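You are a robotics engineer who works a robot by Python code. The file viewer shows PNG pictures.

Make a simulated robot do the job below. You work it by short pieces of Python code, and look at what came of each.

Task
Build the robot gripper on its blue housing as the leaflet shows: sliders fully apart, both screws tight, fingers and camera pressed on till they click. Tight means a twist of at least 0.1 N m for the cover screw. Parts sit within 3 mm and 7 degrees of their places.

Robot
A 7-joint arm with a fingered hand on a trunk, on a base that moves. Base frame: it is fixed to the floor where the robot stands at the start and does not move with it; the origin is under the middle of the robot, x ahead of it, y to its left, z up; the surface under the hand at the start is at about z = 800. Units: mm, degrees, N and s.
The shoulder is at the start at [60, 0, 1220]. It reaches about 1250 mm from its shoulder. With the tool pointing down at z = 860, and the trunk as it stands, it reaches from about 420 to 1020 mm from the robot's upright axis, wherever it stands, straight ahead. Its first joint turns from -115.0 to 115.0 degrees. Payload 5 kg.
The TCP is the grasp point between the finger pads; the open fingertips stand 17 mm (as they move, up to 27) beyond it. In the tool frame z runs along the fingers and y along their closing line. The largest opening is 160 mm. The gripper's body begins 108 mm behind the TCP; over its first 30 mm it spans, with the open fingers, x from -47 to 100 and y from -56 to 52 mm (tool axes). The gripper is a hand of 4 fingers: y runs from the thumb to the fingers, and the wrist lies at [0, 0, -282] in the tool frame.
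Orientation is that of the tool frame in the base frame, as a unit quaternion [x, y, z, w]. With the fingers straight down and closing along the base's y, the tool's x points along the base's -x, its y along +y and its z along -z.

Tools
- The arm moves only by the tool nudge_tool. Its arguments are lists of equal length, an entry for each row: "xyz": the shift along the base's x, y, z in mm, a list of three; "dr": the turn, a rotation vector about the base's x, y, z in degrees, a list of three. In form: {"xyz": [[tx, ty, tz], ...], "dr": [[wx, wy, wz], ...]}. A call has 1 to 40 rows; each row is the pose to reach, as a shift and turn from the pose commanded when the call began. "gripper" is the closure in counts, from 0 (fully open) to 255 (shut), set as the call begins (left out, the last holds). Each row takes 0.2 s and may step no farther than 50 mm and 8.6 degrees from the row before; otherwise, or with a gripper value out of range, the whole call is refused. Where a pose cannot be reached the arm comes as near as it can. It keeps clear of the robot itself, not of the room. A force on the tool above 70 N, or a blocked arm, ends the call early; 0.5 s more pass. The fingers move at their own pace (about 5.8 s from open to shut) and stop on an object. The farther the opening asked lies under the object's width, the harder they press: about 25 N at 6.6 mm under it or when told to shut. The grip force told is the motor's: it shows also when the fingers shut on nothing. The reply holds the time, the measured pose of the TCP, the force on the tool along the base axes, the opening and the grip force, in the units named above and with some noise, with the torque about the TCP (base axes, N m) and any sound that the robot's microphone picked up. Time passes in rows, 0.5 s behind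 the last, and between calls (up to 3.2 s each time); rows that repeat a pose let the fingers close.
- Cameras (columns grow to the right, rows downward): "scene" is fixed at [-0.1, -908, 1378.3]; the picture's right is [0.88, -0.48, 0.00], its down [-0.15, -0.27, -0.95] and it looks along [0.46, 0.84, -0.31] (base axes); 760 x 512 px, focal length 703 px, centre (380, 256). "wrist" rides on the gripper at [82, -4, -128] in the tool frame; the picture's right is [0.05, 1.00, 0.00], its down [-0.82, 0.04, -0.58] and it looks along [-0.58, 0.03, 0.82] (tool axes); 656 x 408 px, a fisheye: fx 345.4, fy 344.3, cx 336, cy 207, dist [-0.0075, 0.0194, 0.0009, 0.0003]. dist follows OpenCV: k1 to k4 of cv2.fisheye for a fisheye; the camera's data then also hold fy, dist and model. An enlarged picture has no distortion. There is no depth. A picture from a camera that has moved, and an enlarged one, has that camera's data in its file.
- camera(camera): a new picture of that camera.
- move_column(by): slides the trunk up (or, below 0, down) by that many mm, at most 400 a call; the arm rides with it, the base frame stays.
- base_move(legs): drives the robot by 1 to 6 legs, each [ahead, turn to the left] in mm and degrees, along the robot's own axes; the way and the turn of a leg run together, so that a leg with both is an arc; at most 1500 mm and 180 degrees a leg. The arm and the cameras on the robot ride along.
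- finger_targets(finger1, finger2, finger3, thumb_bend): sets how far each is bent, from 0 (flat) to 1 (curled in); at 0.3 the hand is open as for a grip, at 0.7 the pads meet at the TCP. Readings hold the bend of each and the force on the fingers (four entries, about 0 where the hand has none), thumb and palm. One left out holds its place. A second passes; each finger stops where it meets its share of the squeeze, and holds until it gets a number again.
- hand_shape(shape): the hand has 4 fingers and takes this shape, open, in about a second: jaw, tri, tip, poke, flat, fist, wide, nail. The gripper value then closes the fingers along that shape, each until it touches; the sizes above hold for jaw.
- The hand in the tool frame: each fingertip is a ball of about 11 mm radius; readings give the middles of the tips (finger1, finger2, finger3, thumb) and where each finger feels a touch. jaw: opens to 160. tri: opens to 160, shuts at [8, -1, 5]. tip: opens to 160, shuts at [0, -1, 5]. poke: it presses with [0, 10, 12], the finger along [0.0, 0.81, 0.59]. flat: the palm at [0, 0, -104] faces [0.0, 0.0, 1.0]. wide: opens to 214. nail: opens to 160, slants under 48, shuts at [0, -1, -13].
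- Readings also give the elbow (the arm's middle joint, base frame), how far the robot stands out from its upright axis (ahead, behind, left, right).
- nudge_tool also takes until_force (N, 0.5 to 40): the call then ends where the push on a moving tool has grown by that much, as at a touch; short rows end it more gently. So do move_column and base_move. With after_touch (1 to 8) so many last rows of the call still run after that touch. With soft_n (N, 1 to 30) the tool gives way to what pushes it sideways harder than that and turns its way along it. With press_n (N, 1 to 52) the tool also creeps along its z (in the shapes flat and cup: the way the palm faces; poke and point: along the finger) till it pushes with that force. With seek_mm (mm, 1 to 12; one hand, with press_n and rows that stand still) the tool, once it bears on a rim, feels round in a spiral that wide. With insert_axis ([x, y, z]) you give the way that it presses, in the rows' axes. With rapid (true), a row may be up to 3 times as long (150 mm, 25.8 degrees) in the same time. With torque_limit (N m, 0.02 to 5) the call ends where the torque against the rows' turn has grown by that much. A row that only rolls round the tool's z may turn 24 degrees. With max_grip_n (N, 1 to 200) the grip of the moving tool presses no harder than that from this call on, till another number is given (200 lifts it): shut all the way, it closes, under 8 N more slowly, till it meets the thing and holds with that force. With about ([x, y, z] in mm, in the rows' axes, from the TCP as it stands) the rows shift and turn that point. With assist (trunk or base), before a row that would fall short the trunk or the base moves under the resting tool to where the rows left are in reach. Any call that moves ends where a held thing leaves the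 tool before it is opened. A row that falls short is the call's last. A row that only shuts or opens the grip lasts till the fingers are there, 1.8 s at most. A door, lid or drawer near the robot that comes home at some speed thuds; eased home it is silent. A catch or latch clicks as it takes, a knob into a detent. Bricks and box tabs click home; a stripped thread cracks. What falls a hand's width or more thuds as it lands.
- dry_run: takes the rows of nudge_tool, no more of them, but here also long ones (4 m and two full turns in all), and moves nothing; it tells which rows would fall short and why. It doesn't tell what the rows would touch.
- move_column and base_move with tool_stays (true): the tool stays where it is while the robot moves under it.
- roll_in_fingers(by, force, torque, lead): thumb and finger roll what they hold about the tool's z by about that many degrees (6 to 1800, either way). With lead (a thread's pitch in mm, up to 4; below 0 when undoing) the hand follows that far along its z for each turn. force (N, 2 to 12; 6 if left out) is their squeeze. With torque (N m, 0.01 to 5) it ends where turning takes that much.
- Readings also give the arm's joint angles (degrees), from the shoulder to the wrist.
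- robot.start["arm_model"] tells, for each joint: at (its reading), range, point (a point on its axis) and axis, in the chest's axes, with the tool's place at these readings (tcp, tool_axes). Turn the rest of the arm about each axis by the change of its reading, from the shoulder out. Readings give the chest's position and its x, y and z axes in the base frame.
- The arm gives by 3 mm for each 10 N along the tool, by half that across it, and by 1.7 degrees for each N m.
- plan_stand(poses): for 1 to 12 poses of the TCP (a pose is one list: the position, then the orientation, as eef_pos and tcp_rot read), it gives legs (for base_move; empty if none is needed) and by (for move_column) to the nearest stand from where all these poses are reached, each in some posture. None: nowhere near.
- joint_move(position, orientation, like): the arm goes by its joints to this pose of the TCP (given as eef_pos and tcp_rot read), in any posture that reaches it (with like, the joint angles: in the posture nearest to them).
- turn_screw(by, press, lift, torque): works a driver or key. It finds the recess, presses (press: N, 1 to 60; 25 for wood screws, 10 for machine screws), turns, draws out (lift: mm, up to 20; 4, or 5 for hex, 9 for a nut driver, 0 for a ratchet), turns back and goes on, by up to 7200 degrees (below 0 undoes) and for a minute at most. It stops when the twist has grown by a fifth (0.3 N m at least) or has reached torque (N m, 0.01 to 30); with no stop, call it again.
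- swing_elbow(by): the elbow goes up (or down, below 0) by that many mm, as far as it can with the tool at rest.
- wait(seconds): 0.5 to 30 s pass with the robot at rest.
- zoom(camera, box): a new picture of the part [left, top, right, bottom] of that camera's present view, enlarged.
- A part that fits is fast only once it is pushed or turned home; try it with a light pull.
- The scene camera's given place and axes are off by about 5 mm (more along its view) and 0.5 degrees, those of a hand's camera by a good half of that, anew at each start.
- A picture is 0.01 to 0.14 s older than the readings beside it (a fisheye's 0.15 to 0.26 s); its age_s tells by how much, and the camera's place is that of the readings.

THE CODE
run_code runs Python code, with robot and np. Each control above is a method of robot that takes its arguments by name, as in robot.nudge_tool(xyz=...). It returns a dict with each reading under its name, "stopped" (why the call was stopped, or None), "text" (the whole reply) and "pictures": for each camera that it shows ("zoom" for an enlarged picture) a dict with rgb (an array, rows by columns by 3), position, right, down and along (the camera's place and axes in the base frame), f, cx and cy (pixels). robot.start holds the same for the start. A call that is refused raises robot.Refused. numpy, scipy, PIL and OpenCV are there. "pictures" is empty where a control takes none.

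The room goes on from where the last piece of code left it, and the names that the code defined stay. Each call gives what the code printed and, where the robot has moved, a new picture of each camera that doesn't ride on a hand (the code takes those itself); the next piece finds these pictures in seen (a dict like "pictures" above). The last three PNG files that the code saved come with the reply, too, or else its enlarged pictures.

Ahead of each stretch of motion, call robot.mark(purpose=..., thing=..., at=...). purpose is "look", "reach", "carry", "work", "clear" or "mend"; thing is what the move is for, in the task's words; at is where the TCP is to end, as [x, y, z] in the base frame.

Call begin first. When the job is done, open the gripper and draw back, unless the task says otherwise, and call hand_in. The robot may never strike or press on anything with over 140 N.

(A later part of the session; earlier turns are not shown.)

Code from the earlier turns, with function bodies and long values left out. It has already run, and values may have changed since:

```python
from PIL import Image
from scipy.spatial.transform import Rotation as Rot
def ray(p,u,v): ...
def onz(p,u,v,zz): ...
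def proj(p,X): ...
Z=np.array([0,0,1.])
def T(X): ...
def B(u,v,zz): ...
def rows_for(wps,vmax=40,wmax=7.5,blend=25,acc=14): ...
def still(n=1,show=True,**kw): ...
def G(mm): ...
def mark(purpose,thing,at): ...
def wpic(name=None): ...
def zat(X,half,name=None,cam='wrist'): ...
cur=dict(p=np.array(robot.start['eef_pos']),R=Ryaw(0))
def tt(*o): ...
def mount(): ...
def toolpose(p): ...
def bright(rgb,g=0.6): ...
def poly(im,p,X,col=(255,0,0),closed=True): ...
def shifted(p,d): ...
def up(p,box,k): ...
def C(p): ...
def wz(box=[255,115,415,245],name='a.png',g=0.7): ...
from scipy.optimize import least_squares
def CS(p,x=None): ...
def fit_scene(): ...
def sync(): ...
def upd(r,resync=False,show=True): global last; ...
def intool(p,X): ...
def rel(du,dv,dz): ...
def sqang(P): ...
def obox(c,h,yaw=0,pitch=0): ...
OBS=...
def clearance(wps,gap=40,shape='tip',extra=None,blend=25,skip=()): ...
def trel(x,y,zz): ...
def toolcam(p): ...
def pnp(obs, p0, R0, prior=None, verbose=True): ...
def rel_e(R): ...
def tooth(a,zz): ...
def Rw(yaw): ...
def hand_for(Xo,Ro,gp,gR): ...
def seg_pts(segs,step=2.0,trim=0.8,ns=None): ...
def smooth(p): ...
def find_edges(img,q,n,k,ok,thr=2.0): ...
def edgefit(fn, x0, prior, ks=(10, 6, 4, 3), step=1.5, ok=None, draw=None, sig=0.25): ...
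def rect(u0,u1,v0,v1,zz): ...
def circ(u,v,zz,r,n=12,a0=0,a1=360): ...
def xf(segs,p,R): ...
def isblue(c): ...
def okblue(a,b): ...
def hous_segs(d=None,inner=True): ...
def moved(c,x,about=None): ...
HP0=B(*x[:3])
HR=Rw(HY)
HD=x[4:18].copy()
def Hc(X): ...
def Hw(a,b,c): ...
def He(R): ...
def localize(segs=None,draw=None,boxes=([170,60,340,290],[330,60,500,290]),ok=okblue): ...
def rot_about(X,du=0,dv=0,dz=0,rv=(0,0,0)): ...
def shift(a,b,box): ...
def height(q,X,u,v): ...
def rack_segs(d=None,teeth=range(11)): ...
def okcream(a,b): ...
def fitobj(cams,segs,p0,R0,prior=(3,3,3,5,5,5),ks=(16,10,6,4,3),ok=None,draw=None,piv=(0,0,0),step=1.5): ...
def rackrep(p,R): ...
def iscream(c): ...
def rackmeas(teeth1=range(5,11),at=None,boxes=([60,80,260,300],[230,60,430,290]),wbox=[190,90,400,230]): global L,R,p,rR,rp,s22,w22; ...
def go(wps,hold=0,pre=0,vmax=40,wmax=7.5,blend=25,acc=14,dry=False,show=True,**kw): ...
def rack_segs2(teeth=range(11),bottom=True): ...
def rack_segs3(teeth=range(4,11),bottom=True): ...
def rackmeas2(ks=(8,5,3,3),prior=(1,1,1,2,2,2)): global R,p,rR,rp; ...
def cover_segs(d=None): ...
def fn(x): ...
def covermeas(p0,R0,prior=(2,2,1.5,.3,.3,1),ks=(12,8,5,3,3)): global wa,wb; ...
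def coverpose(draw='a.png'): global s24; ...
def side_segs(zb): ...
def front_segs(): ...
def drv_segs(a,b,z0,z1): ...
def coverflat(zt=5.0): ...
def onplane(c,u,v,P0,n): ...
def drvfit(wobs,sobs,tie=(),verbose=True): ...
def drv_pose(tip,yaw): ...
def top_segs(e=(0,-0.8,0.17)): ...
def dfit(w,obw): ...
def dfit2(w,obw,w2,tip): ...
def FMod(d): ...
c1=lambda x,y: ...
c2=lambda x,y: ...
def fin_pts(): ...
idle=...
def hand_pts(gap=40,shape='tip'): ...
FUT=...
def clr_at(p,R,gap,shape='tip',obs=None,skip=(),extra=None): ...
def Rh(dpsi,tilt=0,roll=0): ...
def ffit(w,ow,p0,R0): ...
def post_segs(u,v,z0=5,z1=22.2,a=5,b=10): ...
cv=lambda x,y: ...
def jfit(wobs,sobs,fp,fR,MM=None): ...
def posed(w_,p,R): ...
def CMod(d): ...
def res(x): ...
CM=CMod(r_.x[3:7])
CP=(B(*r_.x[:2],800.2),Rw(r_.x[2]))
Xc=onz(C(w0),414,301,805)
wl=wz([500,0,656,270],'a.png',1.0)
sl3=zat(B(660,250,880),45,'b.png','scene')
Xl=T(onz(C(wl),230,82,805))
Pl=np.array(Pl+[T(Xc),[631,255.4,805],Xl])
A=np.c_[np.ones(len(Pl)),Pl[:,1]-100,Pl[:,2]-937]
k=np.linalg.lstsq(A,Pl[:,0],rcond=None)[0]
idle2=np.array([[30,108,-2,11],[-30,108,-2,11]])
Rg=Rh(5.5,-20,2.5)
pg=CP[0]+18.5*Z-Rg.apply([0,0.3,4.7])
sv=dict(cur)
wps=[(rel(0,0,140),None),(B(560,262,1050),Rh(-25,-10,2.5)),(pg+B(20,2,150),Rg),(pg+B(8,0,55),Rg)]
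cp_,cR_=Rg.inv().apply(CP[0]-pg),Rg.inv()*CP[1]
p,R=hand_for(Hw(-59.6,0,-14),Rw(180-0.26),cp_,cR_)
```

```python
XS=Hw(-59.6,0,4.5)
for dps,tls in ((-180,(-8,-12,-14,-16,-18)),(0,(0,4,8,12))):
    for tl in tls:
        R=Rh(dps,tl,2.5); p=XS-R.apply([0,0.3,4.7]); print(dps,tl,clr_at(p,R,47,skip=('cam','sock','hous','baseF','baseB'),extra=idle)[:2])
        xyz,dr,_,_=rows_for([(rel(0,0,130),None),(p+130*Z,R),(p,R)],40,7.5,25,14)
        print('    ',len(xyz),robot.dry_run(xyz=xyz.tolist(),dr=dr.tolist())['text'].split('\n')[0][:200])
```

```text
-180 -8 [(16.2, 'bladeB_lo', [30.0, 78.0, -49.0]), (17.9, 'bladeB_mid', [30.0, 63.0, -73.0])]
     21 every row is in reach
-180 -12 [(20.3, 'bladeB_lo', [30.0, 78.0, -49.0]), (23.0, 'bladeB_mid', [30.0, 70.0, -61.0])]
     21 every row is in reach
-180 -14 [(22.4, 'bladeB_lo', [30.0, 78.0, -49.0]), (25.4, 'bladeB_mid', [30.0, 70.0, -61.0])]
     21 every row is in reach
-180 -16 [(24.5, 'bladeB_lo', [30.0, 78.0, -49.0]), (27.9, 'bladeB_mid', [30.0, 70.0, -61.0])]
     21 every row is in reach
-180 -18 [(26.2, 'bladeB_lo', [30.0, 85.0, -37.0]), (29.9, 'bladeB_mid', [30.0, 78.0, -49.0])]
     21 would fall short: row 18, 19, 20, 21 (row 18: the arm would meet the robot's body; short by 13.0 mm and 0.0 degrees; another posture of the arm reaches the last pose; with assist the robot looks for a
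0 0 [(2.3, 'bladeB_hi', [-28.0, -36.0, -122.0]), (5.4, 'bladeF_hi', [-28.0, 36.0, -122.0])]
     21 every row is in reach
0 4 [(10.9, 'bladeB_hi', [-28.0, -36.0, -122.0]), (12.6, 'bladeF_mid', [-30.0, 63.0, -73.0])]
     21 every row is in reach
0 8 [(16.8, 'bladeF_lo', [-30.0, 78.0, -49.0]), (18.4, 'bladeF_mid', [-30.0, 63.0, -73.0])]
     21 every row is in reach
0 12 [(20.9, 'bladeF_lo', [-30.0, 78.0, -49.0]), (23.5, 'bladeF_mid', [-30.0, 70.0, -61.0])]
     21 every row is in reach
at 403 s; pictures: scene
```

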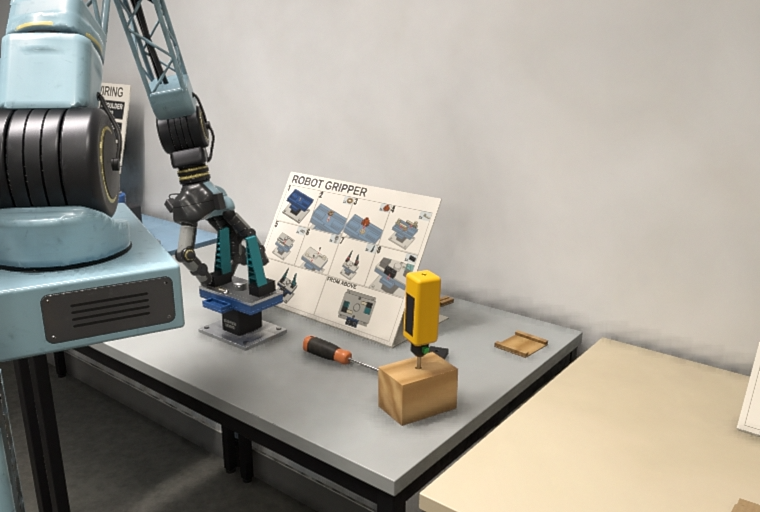

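```python
for dps,tl,ro in ((5.5,-16,2),(4,-16,1),(4,-15.5,1.5),(3,-15,1)):
    Rg=Rh(dps,tl,ro); pg=CP[0]+18.5*Z-Rg.apply([0,0.3,4.7]); print(dps,tl,ro,clr_at(pg,Rg,58,skip=('cam',),extra=idle2)[:4])
    cp_,cR_=Rg.inv().apply(CP[0]-pg),Rg.inv()*CP[1]
    p,R=hand_for(Hw(-59.6,0,-14),Rw(180-0.26),cp_,cR_)
    wps=[(rel(0,0,137),None),(B(560,262,1050),Rh(-25,-8,ro)),(pg+B(24,2,150),Rg),(pg,Rg),(pg+B(24,2,150),Rg),(B(575,255,1060),Rh(-35,-12,ro)),(B(480,215,1065),Rh(-125,-12,ro)),(p+B(-3,0,140),R),(p-4*Z,R)]
    xyz,dr,_,_=rows_for(wps,60,14,25,60)
    print('    ',len(xyz),robot.dry_run(xyz=xyz.tolist(),dr=dr.tolist())['text'].split('\n')[0][:250])
```

```text
5.5 -16 2 [(4.0, 'table', [0.0, -42.0, 4.0]), (9.5, 'bladeF_mid', [89.0, -4.0, -138.0]), (11.4, 'bladeF_hi', [89.0, -4.0, -138.0]), (16.9, 'bladeF_lo', [85.0, -4.0, -131.0])]
     31 every row is in reach
4 -16 1 [(4.7, 'table', [0.0, -42.0, 4.0]), (10.4, 'bladeF_mid', [89.0, -4.0, -138.0]), (12.8, 'bladeF_hi', [89.0, -4.0, -138.0]), (16.7, 'bladeF_lo', [85.0, -4.0, -131.0])]
     31 every row is in reach
4 -15.5 1.5 [(4.3, 'table', [0.0, -42.0, 4.0]), (8.6, 'bladeF_mid', [89.0, -4.0, -138.0]), (11.0, 'bladeF_hi', [89.0, -4.0, -138.0]), (15.3, 'bladeF_lo', [85.0, -4.0, -131.0])]
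     31 every row is in reach
3 -15 1 [(4.7, 'table', [0.0, -42.0, 4.0]), (7.9, 'bladeF_mid', [89.0, -4.0, -138.0]), (10.8, 'bladeF_hi', [89.0, -4.0, -138.0]), (13.9, 'bladeF_lo', [85.0, -4.0, -131.0])]
     30 every row is in reach
at 403 s; pictures: scene
```

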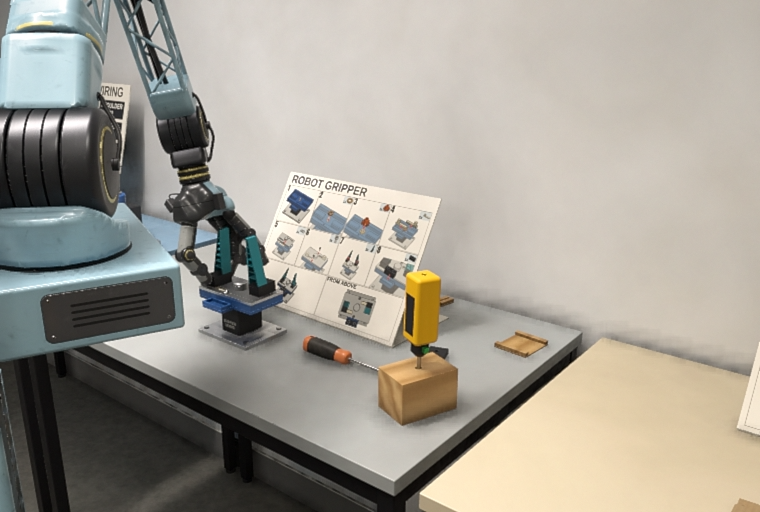

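```python
Rg=Rh(5,-16,1.5); pg=CP[0]+18.5*Z-Rg.apply([0,0.3,4.7])
mark('clear','second gripper finger',rel(0,0,137))
r=go([(rel(0,0.3,-3),None)],vmax=4,acc=4,show=False)
r=still(1,gripper=G(62),max_grip_n=200)
mark('reach','camera',pg)
wps=[(rel(0,0,140),None),(B(560,262,1050),Rh(-25,-8,1.5)),(pg+B(28,2,160),Rg),(pg+B(10,0,58),Rg)]
clearance(wps,gap=62,blend=35,skip=('table','baseF','bladeF_lo'))
r=go(wps,blend=35,vmax=30,acc=8,hold=3)
w0=wpic('a.png')
w=wz([265,70,405,210],'b.png',0.6)
s=zat(B(540,235,980),48,'c.png','scene')
for k in CM: print(k,proj(C(w),CP[0]+CP[1].apply(CM[k])))
```

```text
t=404.8 T=[486.13 226.24 917.6 ] cmd=[485.45 224.5  917.23] rot=[ -7.4  -11.16 -89.54] rerr=[ 0.46 -0.3  -0.09]
  F=[-0.37  0.16 -0.7 ] tq=[ 0.01 -0.04  0.01] gap=62.4 grip=0.1 ff=[0.1, 0.0, 0.0, 0.1, 0.1, 0.1] stop=None ['mean force: [-0.05, 0.25, -0.05]']
  clr bladeF_mid (np.float64(7.2), [485.0, 224.0, 959.0], [0.0, 42.0, 6.0])
  clr bladeF_hi (np.float64(7.2), [485.0, 224.0, 983.0], [0.0, 42.0, 6.0])
  clr hous (np.float64(14.1), [485.0, 224.0, 923.0], [0.0, 42.0, 6.0])
  clr sock (np.float64(28.0), [485.0, 224.0, 923.0], [0.0, -44.0, 4.0])
  clr cam (np.float64(42.9), [591.0, 251.0, 881.0], [0.0, -44.0, 4.0])
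t=410.5 T=[591.61 251.51 880.08] cmd=[590.97 250.97 881.21] rot=[ 0.96 16.93  4.81] rerr=[0.13 0.88 0.04]
  F=[-0.84 -0.18 -0.5 ] tq=[-0.01  0.02  0.05] gap=62.4 grip=0.1 ff=[0.1, 0.0, 0.1, 0.1, 0.0, 0.0] stop=None ['mean force: [-0.49, -0.14, -0.14]']
A0 [158.89 268.05]
B0 [477.02 276.87]
C0 [470.24 391.15]
D0 [159.57 383.74]
A1 [147.16 282.47]
B1 [500.51 292.08]
C1 [492.4  418.25]
D1 [148.22 410.35]
l1 [219.12 349.55]
l2 [426.57 354.74]
at 411 s; pictures: scene, a.png, b.png, c.png
```

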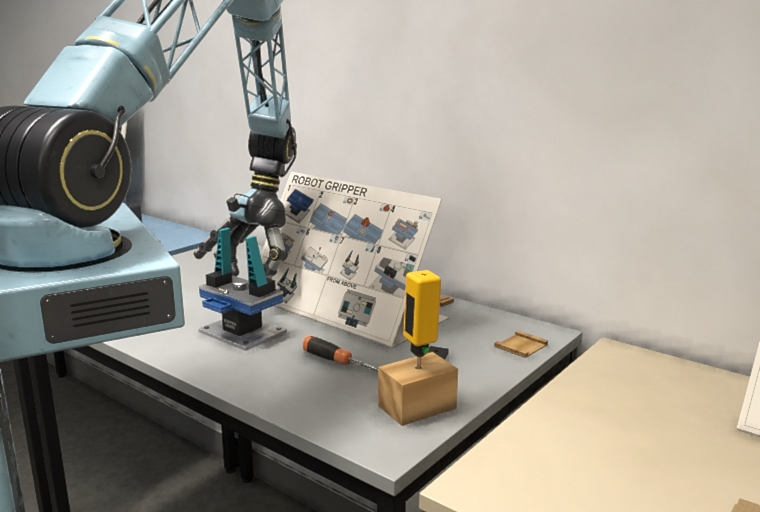

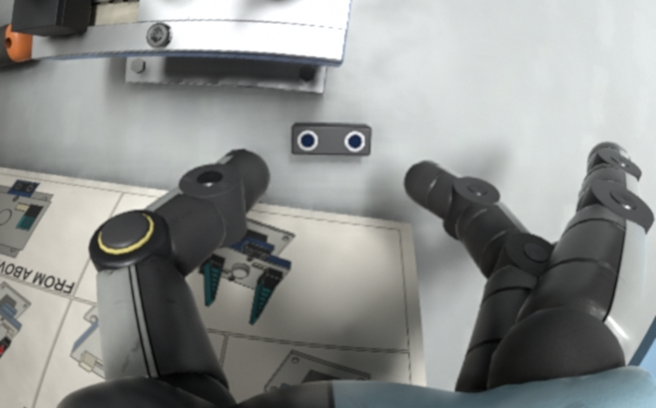

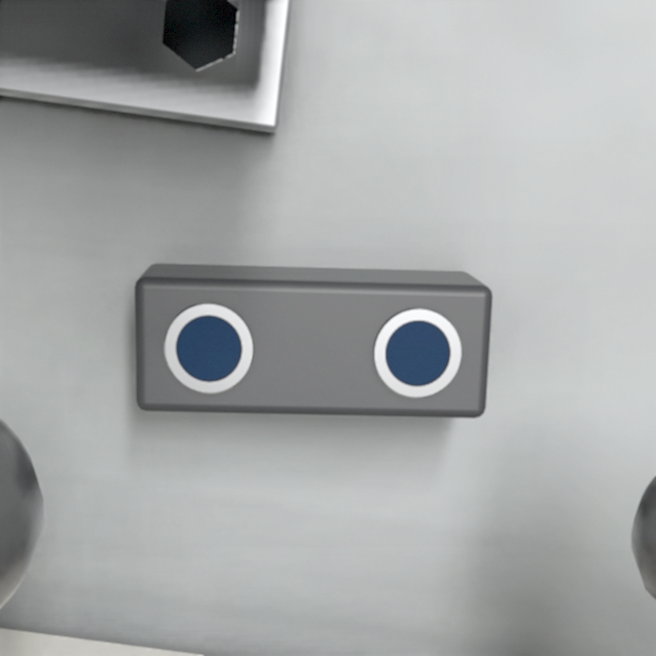

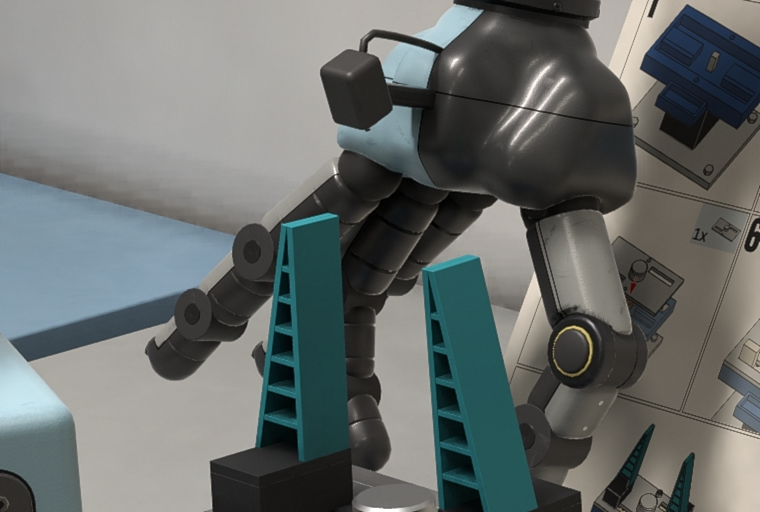

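```python
tp,tR=toolpose(w)
for px in ((357,89),(321,72),(333,120)):
    o,d=ray(CS(s),*px); o=tR.inv().apply(o-tp); d=tR.inv().apply(d); print(o+d*(-4-o[1])/d[1],o+d*(7-o[1])/d[1])
oc3={'A0':(150,263),'B0':(468,271.5),'A1':(135,277.5),'B1':(493,287),'C1':(485,418),'D1':(137,410),'l1':(208.5,348),'l2':(418,353)}
def res(x):
    m=CMod(x[3:7]); P=B(x[0],x[1],800.2+x[7]); R=Rw(x[2])
    return np.r_[np.ravel([proj(C(w),P+R.apply(m[k]))-np.array(oc3[k]) for k in oc3]),(x[3]-47.7)/0.2,(x[5]-23.6)/0.3,(x[6]-13.93)/0.07,x[7]/1]
r_=least_squares(res,[581,250,6,48,18,23,14,0]); print(r_.x,np.abs(r_.fun).max())
x=r_.x; CM=CMod(x[3:7]); CPw=(B(x[0],x[1],800.2+x[7]),Rw(x[2]))
pg=cur['p']+(CPw[0]+18.3*Z-tR.apply([0,0.0,4.7])-tp); print(T(pg))
print(clr_at(pg,tR,58,skip=('cam',),extra=idle2)[:4])
r=go([(pg+B(2,0,20),None),(pg,None)],hold=3,vmax=14,acc=5,blend=8,gripper=G(58))
w=wz([250,115,430,275],'b.png',0.6)
s=zat(B(540,235,980),48,'c.png','scene')
```

```text
[  89.75   -4.   -141.65] [  78.07    7.   -140.95]
[ 110.09   -4.   -146.15] [  98.64    7.   -145.5 ]
[  99.57   -4.   -128.92] [  88.      7.   -128.08]
[579.52 249.97   5.73  47.41  17.58  23.78  13.98  -0.71] 1.682790339048836
[580.25 249.41 823.41]
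[(4.4, 'table', [0.0, -42.0, 4.0]), (10.9, 'bladeF_mid', [89.0, -4.0, -138.0]), (12.6, 'bladeF_hi', [89.0, -4.0, -138.0]), (18.0, 'plate', [0.0, -42.0, 4.0])]
t=412.6 T=[581.45 250.14 821.41] cmd=[580.25 249.41 823.41] rot=[ 0.98 16.91  4.86] rerr=[0.17 0.86 0.09]
  F=[-0.41 -0.7   0.1 ] tq=[-0.01  0.   -0.02] gap=57.5 grip=0.0 ff=[0.1, 0.0, 0.1, 0.1, 0.0, 0.1] stop=None ['mean force: [-0.07, 0.15, -0.01]']
at 413 s; pictures: scene, b.png, c.png
```

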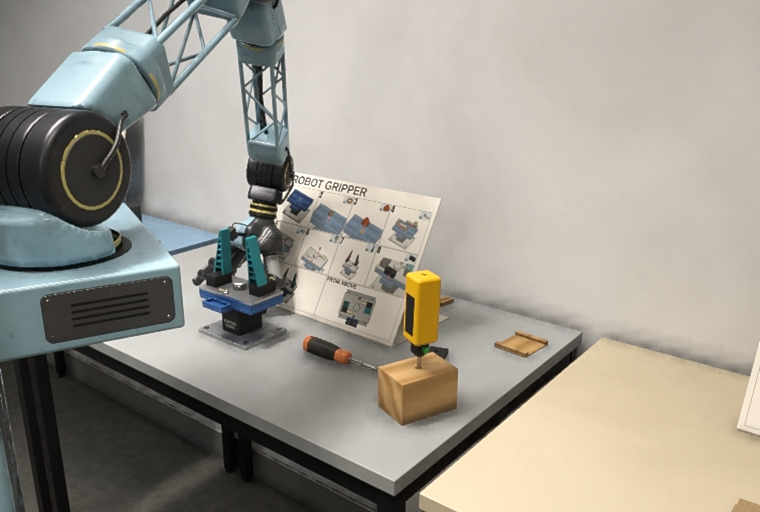

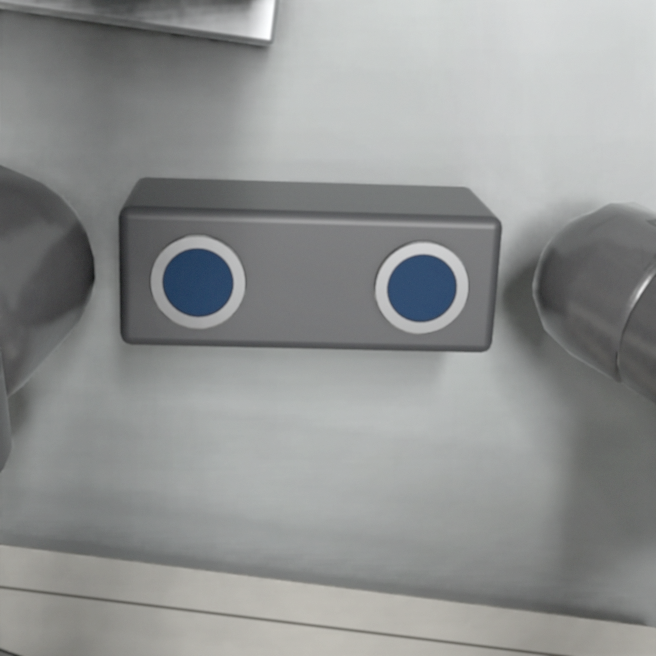

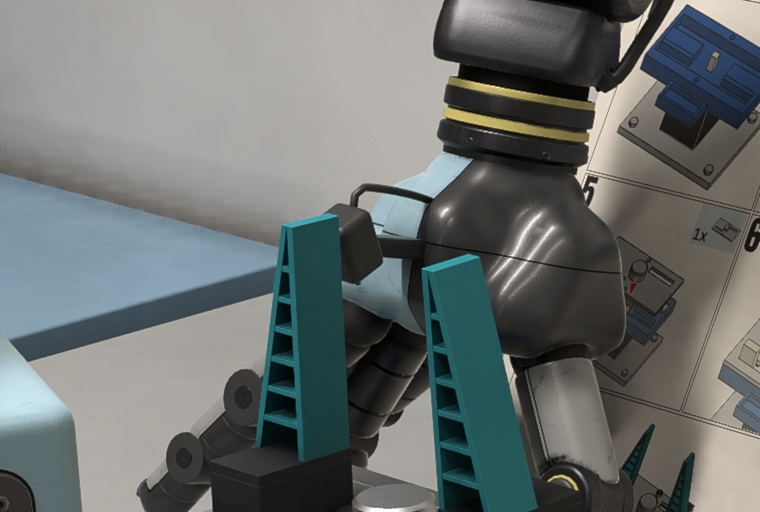

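```python
def cfit(w,oc_,x0=(580,250,5.7,0)):
    def res(x):
        P=B(x[0],x[1],800.2+x[3]); R=Rw(x[2])
        return np.ravel([proj(C(w),P+R.apply(CM[k]))-np.array(oc_[k]) for k in oc_])
    r_=least_squares(res,x0); x=r_.x; print(x,np.abs(r_.fun).max()); return B(x[0],x[1],800.2+x[3]),Rw(x[2])
CPw=cfit(w,{'A0':(139,176.5),'B0':(467,187),'A1':(118.5,207),'B1':(503,217),'C1':(492,353),'D1':(121,345),'l1':(198,282),'l2':(421.5,287.5)})
tp,tR=toolpose(w); Q=[CPw[1].inv().apply(tp+tR.apply(q)-CPw[0]) for q in ([0,23.7,5.2],[0,-23.7,4])]; print(Q)
if all(abs(q[0])<2.5 and 16.5<q[2]<20.5 for q in Q):
    r=still(2,gripper=255,max_grip_n=18); print(r['fingertips'])
w=wz([250,115,430,275],'b.png',0.6)
```

```text
[579.54 249.65   5.43  -1.7 ] 3.274989211293075
[array([ 0.76, 24.15, 18.63]), array([  0.46, -23.26,  18.39])]
t=414.3 T=[581.46 250.14 821.31] cmd=[580.25 249.41 823.41] rot=[ 0.98 16.9   4.86] rerr=[0.17 0.85 0.09]
  F=[-0.16 -0.37  0.3 ] tq=[-0.    0.02  0.  ] gap=42.5 grip=18.1 ff=[0.0, 16.5, 0.0, 0.0, 16.6, 0.1] stop=None ['mean force: [0.12, 0.06, -0.06]', 'touch: [-, [-0.2, 24.0, 6.2], -, [-0.3, -23.5, 4.6]]']
[[29.9, 106.3, -0.7], [0.3, 30.6, 6.4], [-30.0, 106.4, -0.9], [-0.2, -34.5, 3.9]]
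at 414 s; pictures: scene, b.png
```

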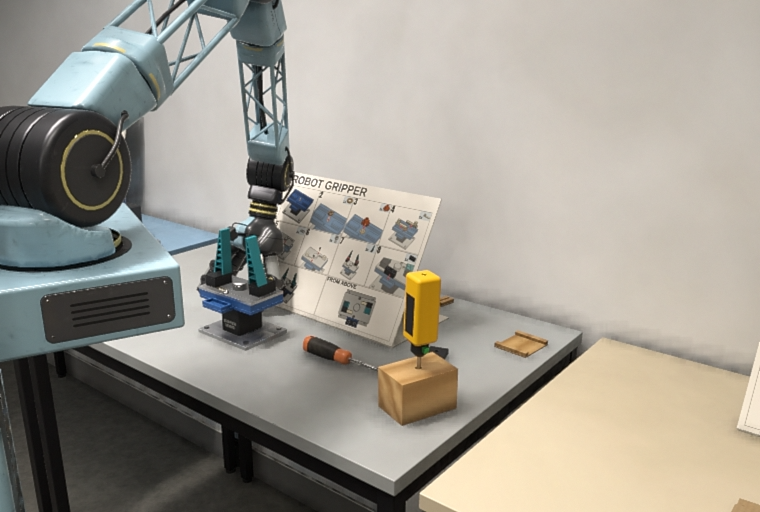

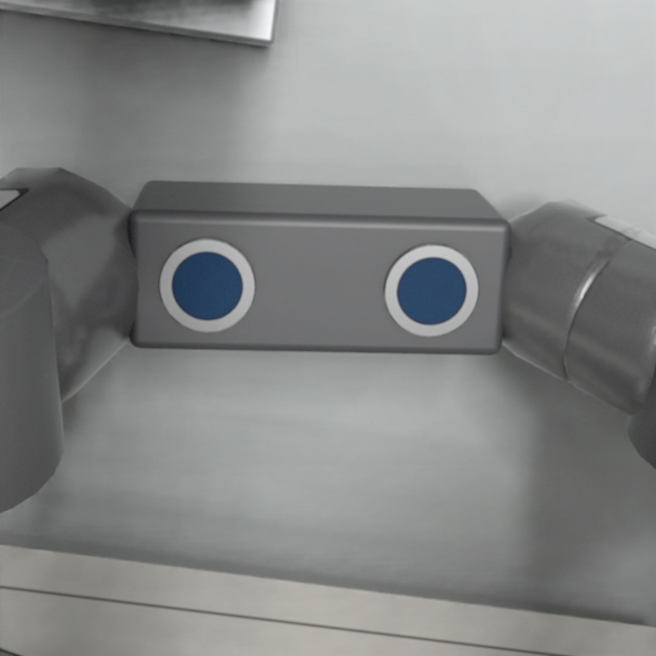

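```python
CPw=cfit(w,{'A0':(148,179),'B0':(475,190),'A1':(128.5,210),'B1':(513,220.5),'C1':(501.5,356),'D1':(131,348),'l1':(208,285),'l2':(431.5,290.5)})
tp,tR=toolpose(w); cp_,cR_=intool(w,CPw[0]),tR.inv()*CPw[1]; w_g=w
Ro_=Rot.from_rotvec(np.radians(B(0,0.7,0)))*Rw(180-0.26)
ph,Rp=hand_for(Hw(-59.6,0,8),Ro_,cp_,cR_); print(T(ph))
OBS.pop('cam',None)
ex=np.c_[cp_+cR_.apply(np.array(list(CM.values()))),np.zeros(len(CM))]
wps=[(rel(8,0,45),None),(rel(26,2,150),None),(B(580,255,1062),Rh(-35,-12,1.5)),(B(485,215,1068),Rh(-125,-12,1.5)),(ph+B(-6,0,128),Rp),(ph,Rp)]
clearance(wps,gap=45,blend=35,skip=('table',),extra=np.r_[ex,idle])
rr=go(wps,blend=35,vmax=36,wmax=8.4,acc=9,dry=True)
xyz,dr,_,_=rows_for(wps+[(ph-28*Z,Rp)],60,14,25,60); print(len(xyz),robot.dry_run(xyz=xyz.tolist(),dr=dr.tolist())['text'].split('\n')[0][:250])
```

```text
[579.79 250.94   5.39  -1.73] 3.856871960031299
[436.31 174.75 918.61]
  clr hous (np.float64(8.9), [436.0, 175.0, 919.0], [3.0, -24.0, 24.0])
  clr bladeF_mid (np.float64(11.0), [581.0, 249.0, 829.0], [89.0, -4.0, -138.0])
  clr bladeF_hi (np.float64(11.5), [581.0, 249.0, 829.0], [89.0, -4.0, -138.0])
  clr baseF (np.float64(13.0), [436.0, 175.0, 919.0], [0.0, -36.0, 4.0])
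  clr sock (np.float64(13.8), [436.0, 175.0, 919.0], [3.0, -24.0, 24.0])
33 every row is in reach
fingertips at the last pose, as now bent (base frame): [[400.0, 246.0, 932.0], [347.0, 305.0, 914.0], [347.0, 224.0, 915.0], [322.0, 365.0, 914.0]]
19 every row is in reach
at 414 s; pictures: scene
```

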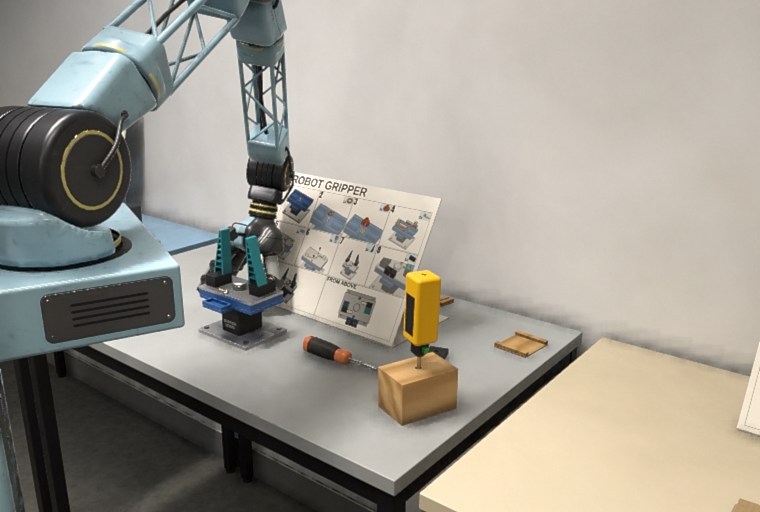

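```python
mark('carry','camera',ph-22*Z)
r=go(wps,blend=35,vmax=36,wmax=8.4,acc=9,hold=3)
w=wz([250,115,430,275],'a.png',0.6)
wa=wz([200,0,470,240],'b.png',0.8)
s=zat(Hw(-59.6,0,8),19,None,'scene'); Image.fromarray(bright(s['rgb'],0.7)).save('c.png')
```

```text
t=422.7 T=[437.29 176.63 918.09] cmd=[436.31 174.75 918.61] rot=[-25.73   3.21 177.51] rerr=[-0.26 -0.36  0.09]
  F=[-0.75 -0.22 -1.7 ] tq=[-0.02 -0.01 -0.01] gap=42.5 grip=17.8 ff=[0.0, 16.5, 0.1, 0.1, 16.5, 0.1] stop=None ['mean force: [0.31, 0.32, -0.44]', 'touch: [-, [0.1, 23.9, 7.2], -, [-0.2, -23.6, 4.6]]']
at 423 s; pictures: scene, a.png, b.png, c.png
```

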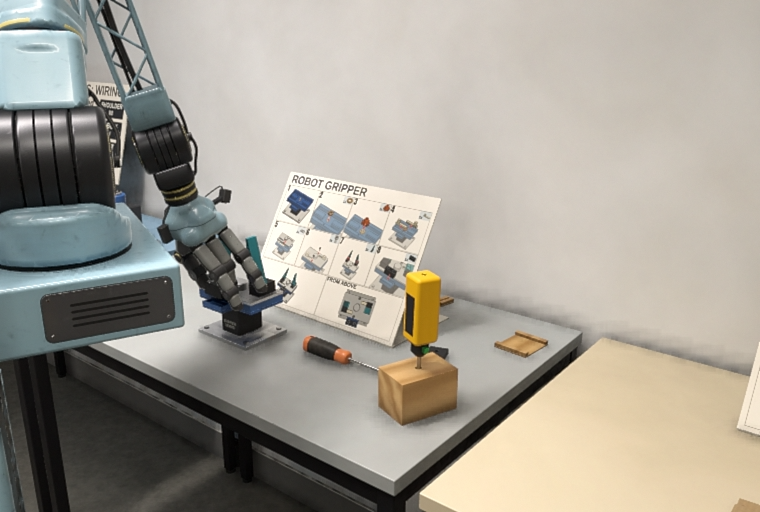

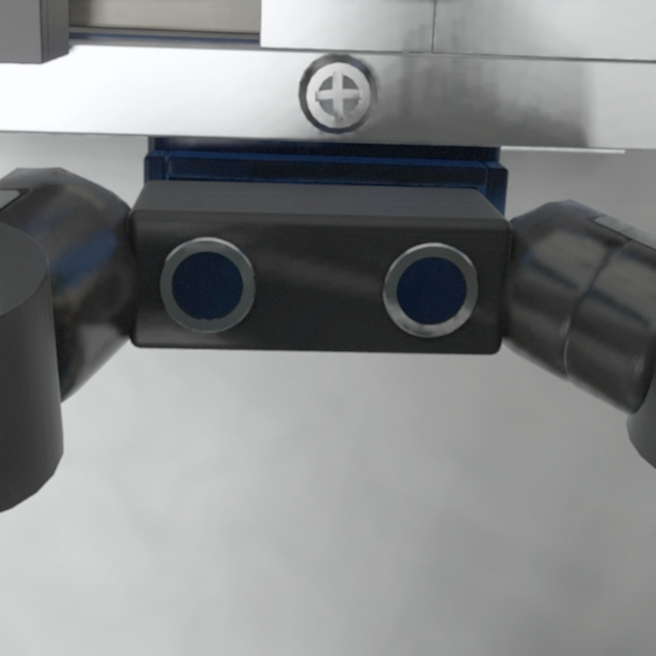

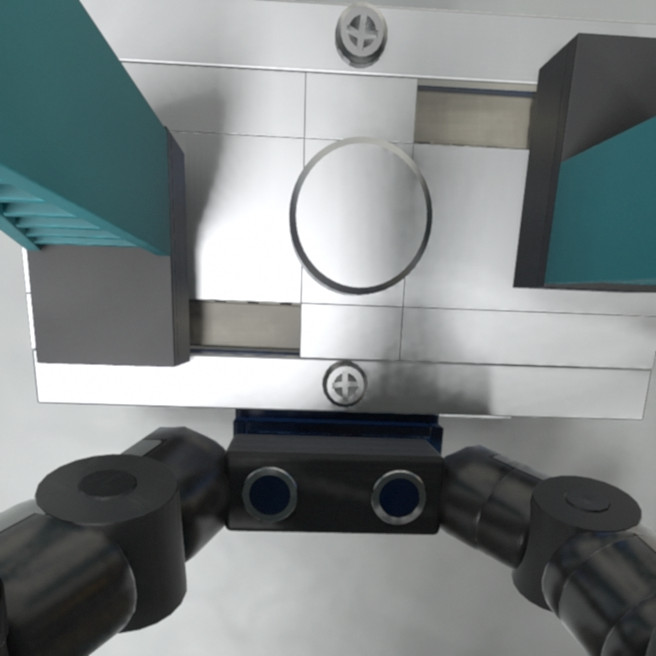

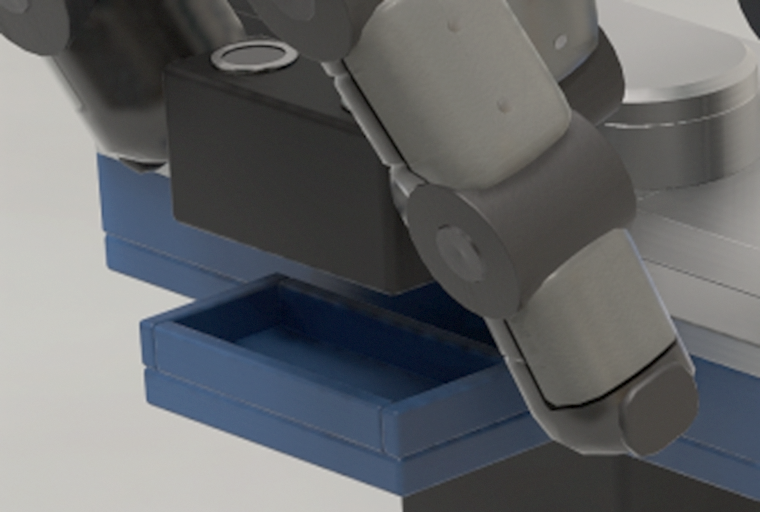

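```python
print(HD)
s0,s1_,sv_,sz_,sw_=HD[9:14]
Xo,Ro=jfit([(wa,{'sf':(345,384),'sb':(361,33),'fo':(299,357),'fi':(302,304),'bi':(414,143),'bo':(418,80),'cFL':(38,403),'cFR':(643,419)}),(w,{(s1_,sv_,sz_):(144,155),(s1_,-sv_,sz_):(508,168)})],[(s,{'D0':(172,219),'C0':(388,296),'D1':(163,66),'l1':(254,56)})],cp_,cR_,CM)
im=bright(s['rgb'],0.7)
for a,b in xf(front_segs(),HP0,HR): poly(im,CS(s),np.linspace(a,b,4),(255,0,0),False)
for ks in (('A0','B0','C0','D0'),('A1','B1','C1','D1')): poly(im,CS(s),Xo+Ro.apply([CM[k] for k in ks]),(0,255,0),True)
Image.fromarray(im).crop((100,20,580,500)).resize((1200,1200),Image.BICUBIC).save('b.png')
```

```text
[ 41.84  74.93  29.    70.13   9.56  23.92  -0.72  35.42   3.01 -72.02 -47.13  27.67  -5.98   2.67]
e [1.77 1.07 0.1  0.07 0.23 0.01] res [ 0.5  0.8  0.3  0.3  0.4 -0.7 -0.9 -1.4 -0.9  0.1 -0.7 -1.1  0.2 -1.6 -1.3 -0.5  1.9  1.7 -0.1  0.6 -0.1  1.   1.3  0.1 -1.2 -1.6  0.3  1.   0.9  0.5  0.
  0.2  0.8  0. ]
origin Hc [-56.81   2.89   7.59] axis [ 0.57  0.19 57.3 ] yaw -179.9060287569223
at 423 s; pictures: b.png
```

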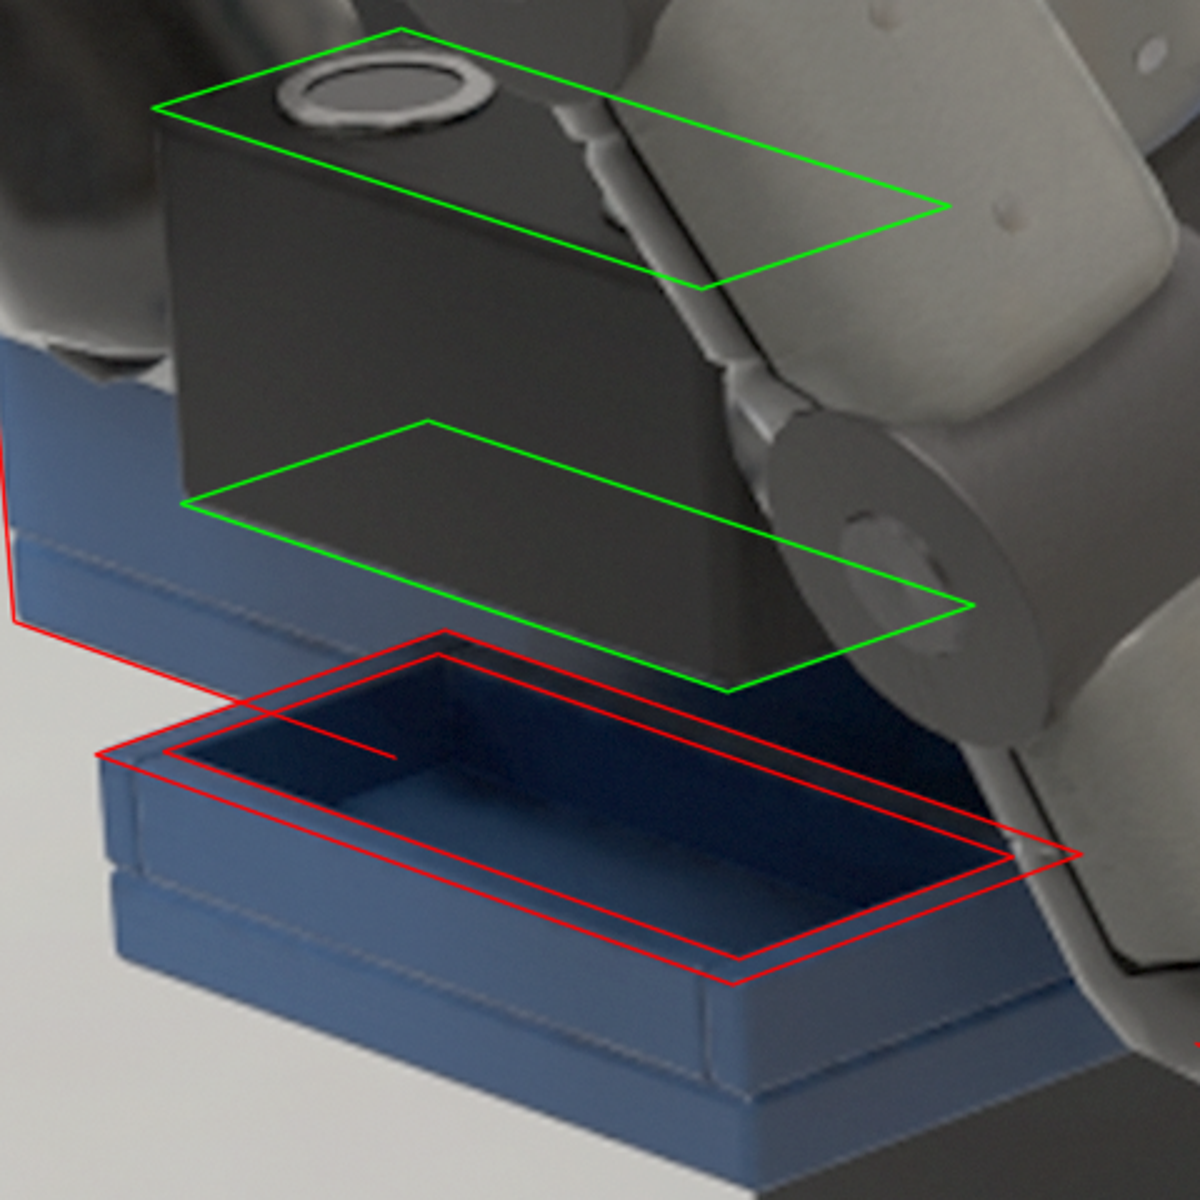

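```python
r=go([(rel(-2.8,-2.9,-11.8),None)],hold=3,vmax=6,acc=3)
w=wz([250,115,430,275],'a.png',0.6)
wa=wz([200,0,470,240],'b.png',0.8)
s=zat(Hw(-59.6,0,8),19,None,'scene'); Image.fromarray(bright(s['rgb'],0.7)).save('c.png')
```

```text
t=424.2 T=[433.31 174.01 907.59] cmd=[433.51 171.85 906.81] rot=[-25.76   3.19 177.62] rerr=[-0.26 -0.37  0.21]
  F=[-0.79 -0.32 -0.9 ] tq=[ 0.02  0.01 -0.01] gap=42.5 grip=17.6 ff=[0.0, 16.5, 0.1, 0.1, 16.5, 0.1] stop=None ['mean force: [-0.04, -0.33, -0.1]', 'touch: [-, [-0.2, 23.8, 5.5], -, [0.5, -23.6, 4.6]]']
at 424 s; pictures: scene, a.png, b.png, c.png
```

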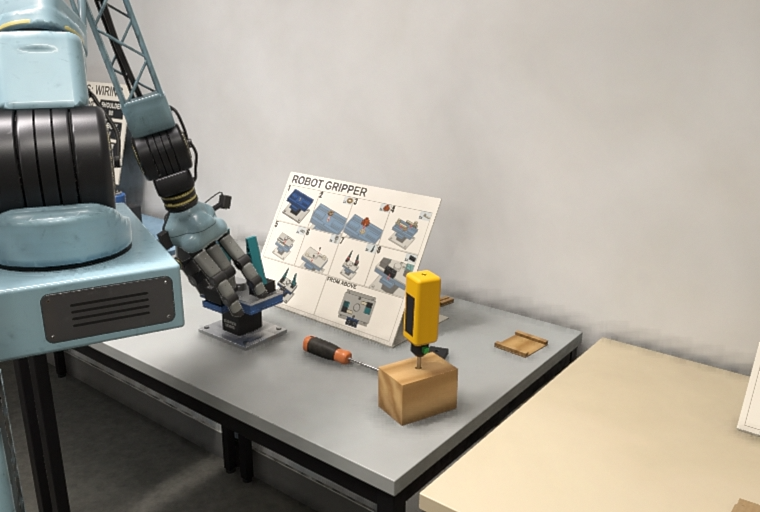

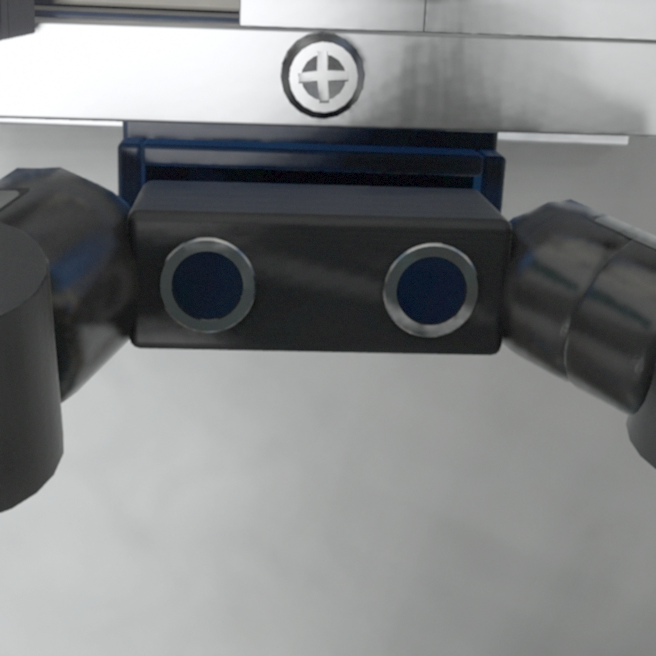

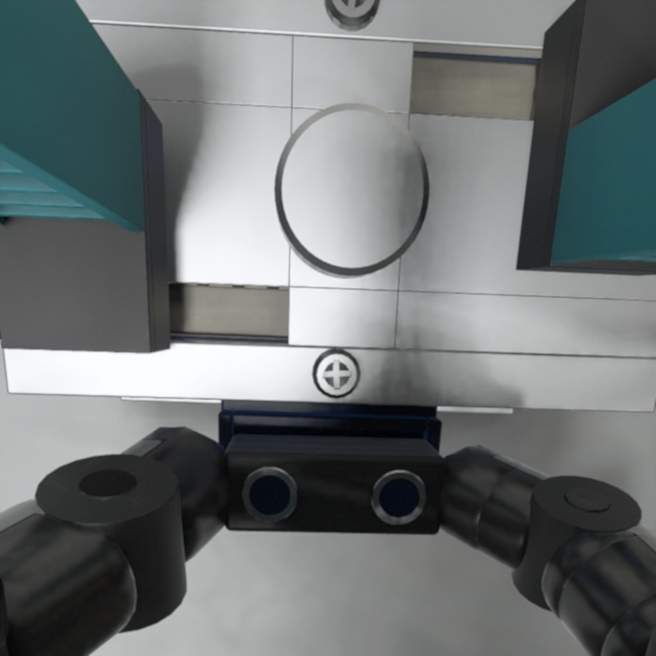

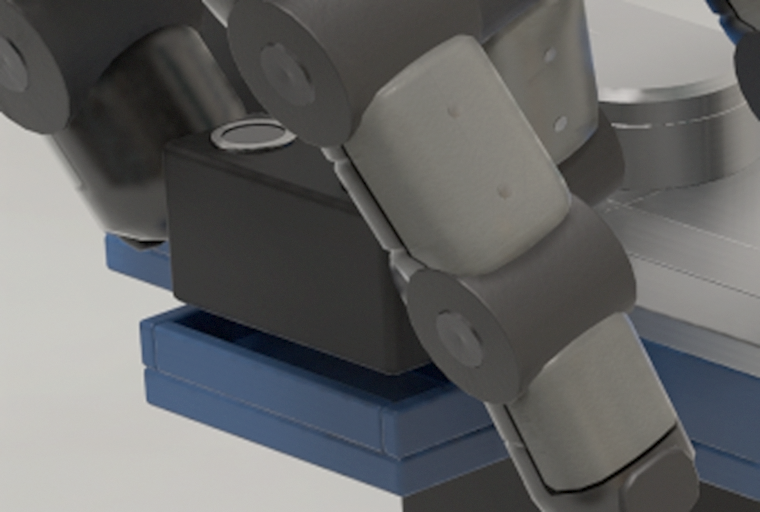

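```python
Xo,Ro=jfit([(wa,{'sf':(337,374),'fo':(288,345),'fi':(290,287),'bi':(409,112),'bo':(414,43),'cFL':(8,393),'cFR':(655,411)}),(w,{(s1_,sv_,sz_):(118,142),(s1_,-sv_,sz_):(505,154)})],[(s,{'D0':(172,298),'C0':(388,376),'D1':(163,145),'l1':(253,135)})],cp_,cR_,CM)
h=Hc(Xo); du,dv=-59.58-h[0],0-h[1]; print(du,dv)
assert abs(du)<1.2 and abs(dv)<1.2
mark('work','camera',rel(du,dv,-13-h[2]))
z0=cur['p'][2]-h[2]
r=go([(rel(du,dv,-1),None),(rel(du,dv,-16.5-h[2]),None)],hold=1,vmax=2.5,acc=2,blend=0.3,until_force=8)
print('bottom at',cur['p'][2]-z0)
w=wz([250,115,430,275],'a.png',0.6)
s=zat(Hw(-59.6,0,8),19,None,'scene'); Image.fromarray(bright(s['rgb'],0.7)).save('c.png')
```

```text
e [ 2.41  0.91  0.34  0.05  0.34 -0.1 ] res [-0.   0.3 -0.2 -1.2 -0.9 -1.4 -0.4  0.4 -0.7 -0.8  0.1 -1.3 -1.7 -0.4  1.8  1.7  0.   1.8 -0.7  0.9  0.7  0.3 -1.7 -1.6  0.3  1.   1.2  0.5  0.2  0.2  1.1
 -0.3]
origin Hc [-60.18   0.08  -2.67] axis [ 0.67  0.22 57.3 ] yaw -179.90356723276673
0.6020074433915426 -0.0826982234060285
t=426.0 T=[434.11 173.5  897.87] cmd=[434.11 173.5  897.87] rot=[-25.82   3.27 177.58] rerr=[0. 0. 0.]
  F=[ 0.3  -0.56  1.8 ] tq=[-0.01 -0.02  0.  ] gap=42.6 grip=18.0 ff=[0.0, 18.0, 0.0, 0.0, 17.4, 0.1] stop=stopped in row 6: the force on the tool changed by as much as was asked; the commanded pose now lies on the row's line, as far along as the tool got ['touch: [-, [-0.2, 24.6, 5.6], -, [-0.1, -24.6, 4.1]]', 'heard: snap']
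bottom at -11.61241036633669
at 426 s; pictures: scene, a.png, c.png
```

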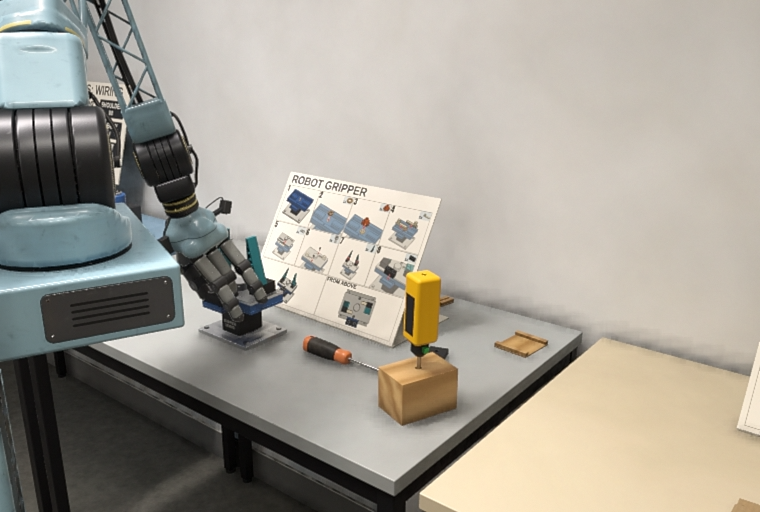

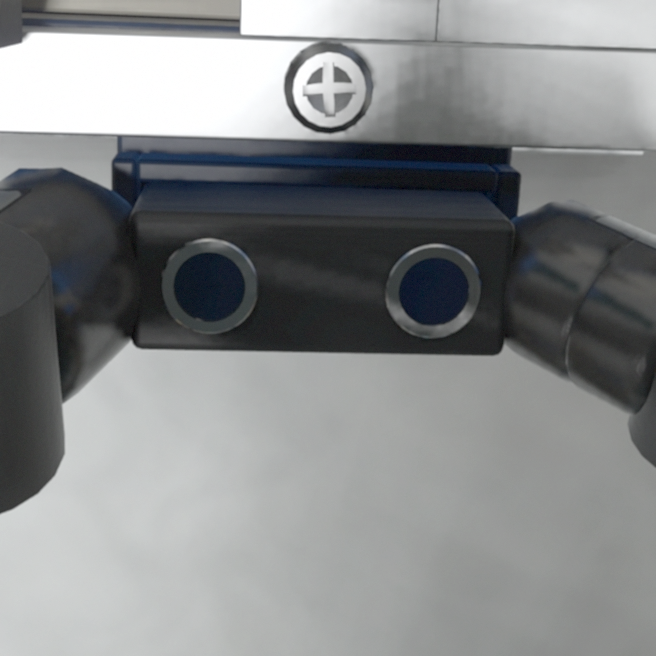

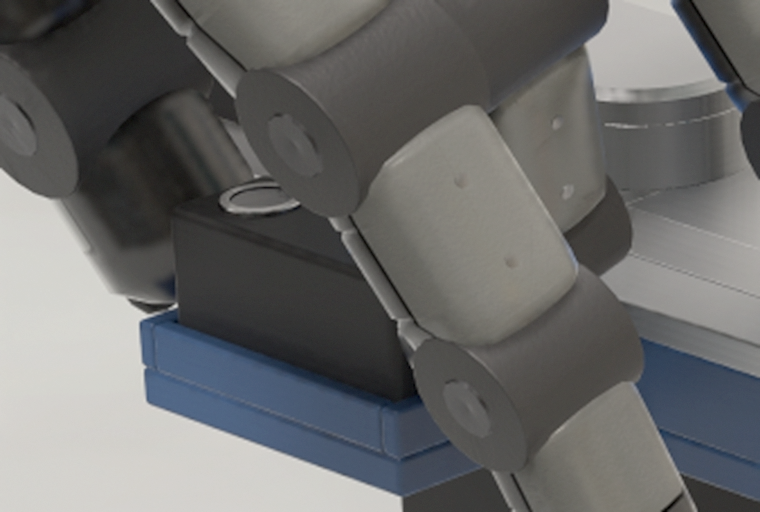

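```python
s_a=s
r=go([(rel(0,0,2.4),None)],hold=3,vmax=2,acc=2)
s=zat(Hw(-59.6,0,8),19,None,'scene'); Image.fromarray(bright(s['rgb'],0.7)).save('c.png')
print(shift(s_a,s,(180,195,280,260)))
```

```text
t=427.0 T=[434.16 173.37 898.41] cmd=[434.11 171.77 900.27] rot=[-25.74   3.3  177.6 ] rerr=[-0.33 -0.36  0.18]
  F=[-1.5   0.32 -4.5 ] tq=[ 0.01  0.03 -0.01] gap=42.5 grip=17.8 ff=[0.1, 16.8, 0.1, 0.0, 16.5, 0.1] stop=None ['mean force: [-1.4, -0.86, -5.14]', 'touch: [-, [-0.3, 23.7, 6.0], -, [0.1, -23.5, 4.9]]']
(array([ 0.1 , -0.04], dtype=float32), 0.9966048002243042)
at 427 s; pictures: scene, c.png
```

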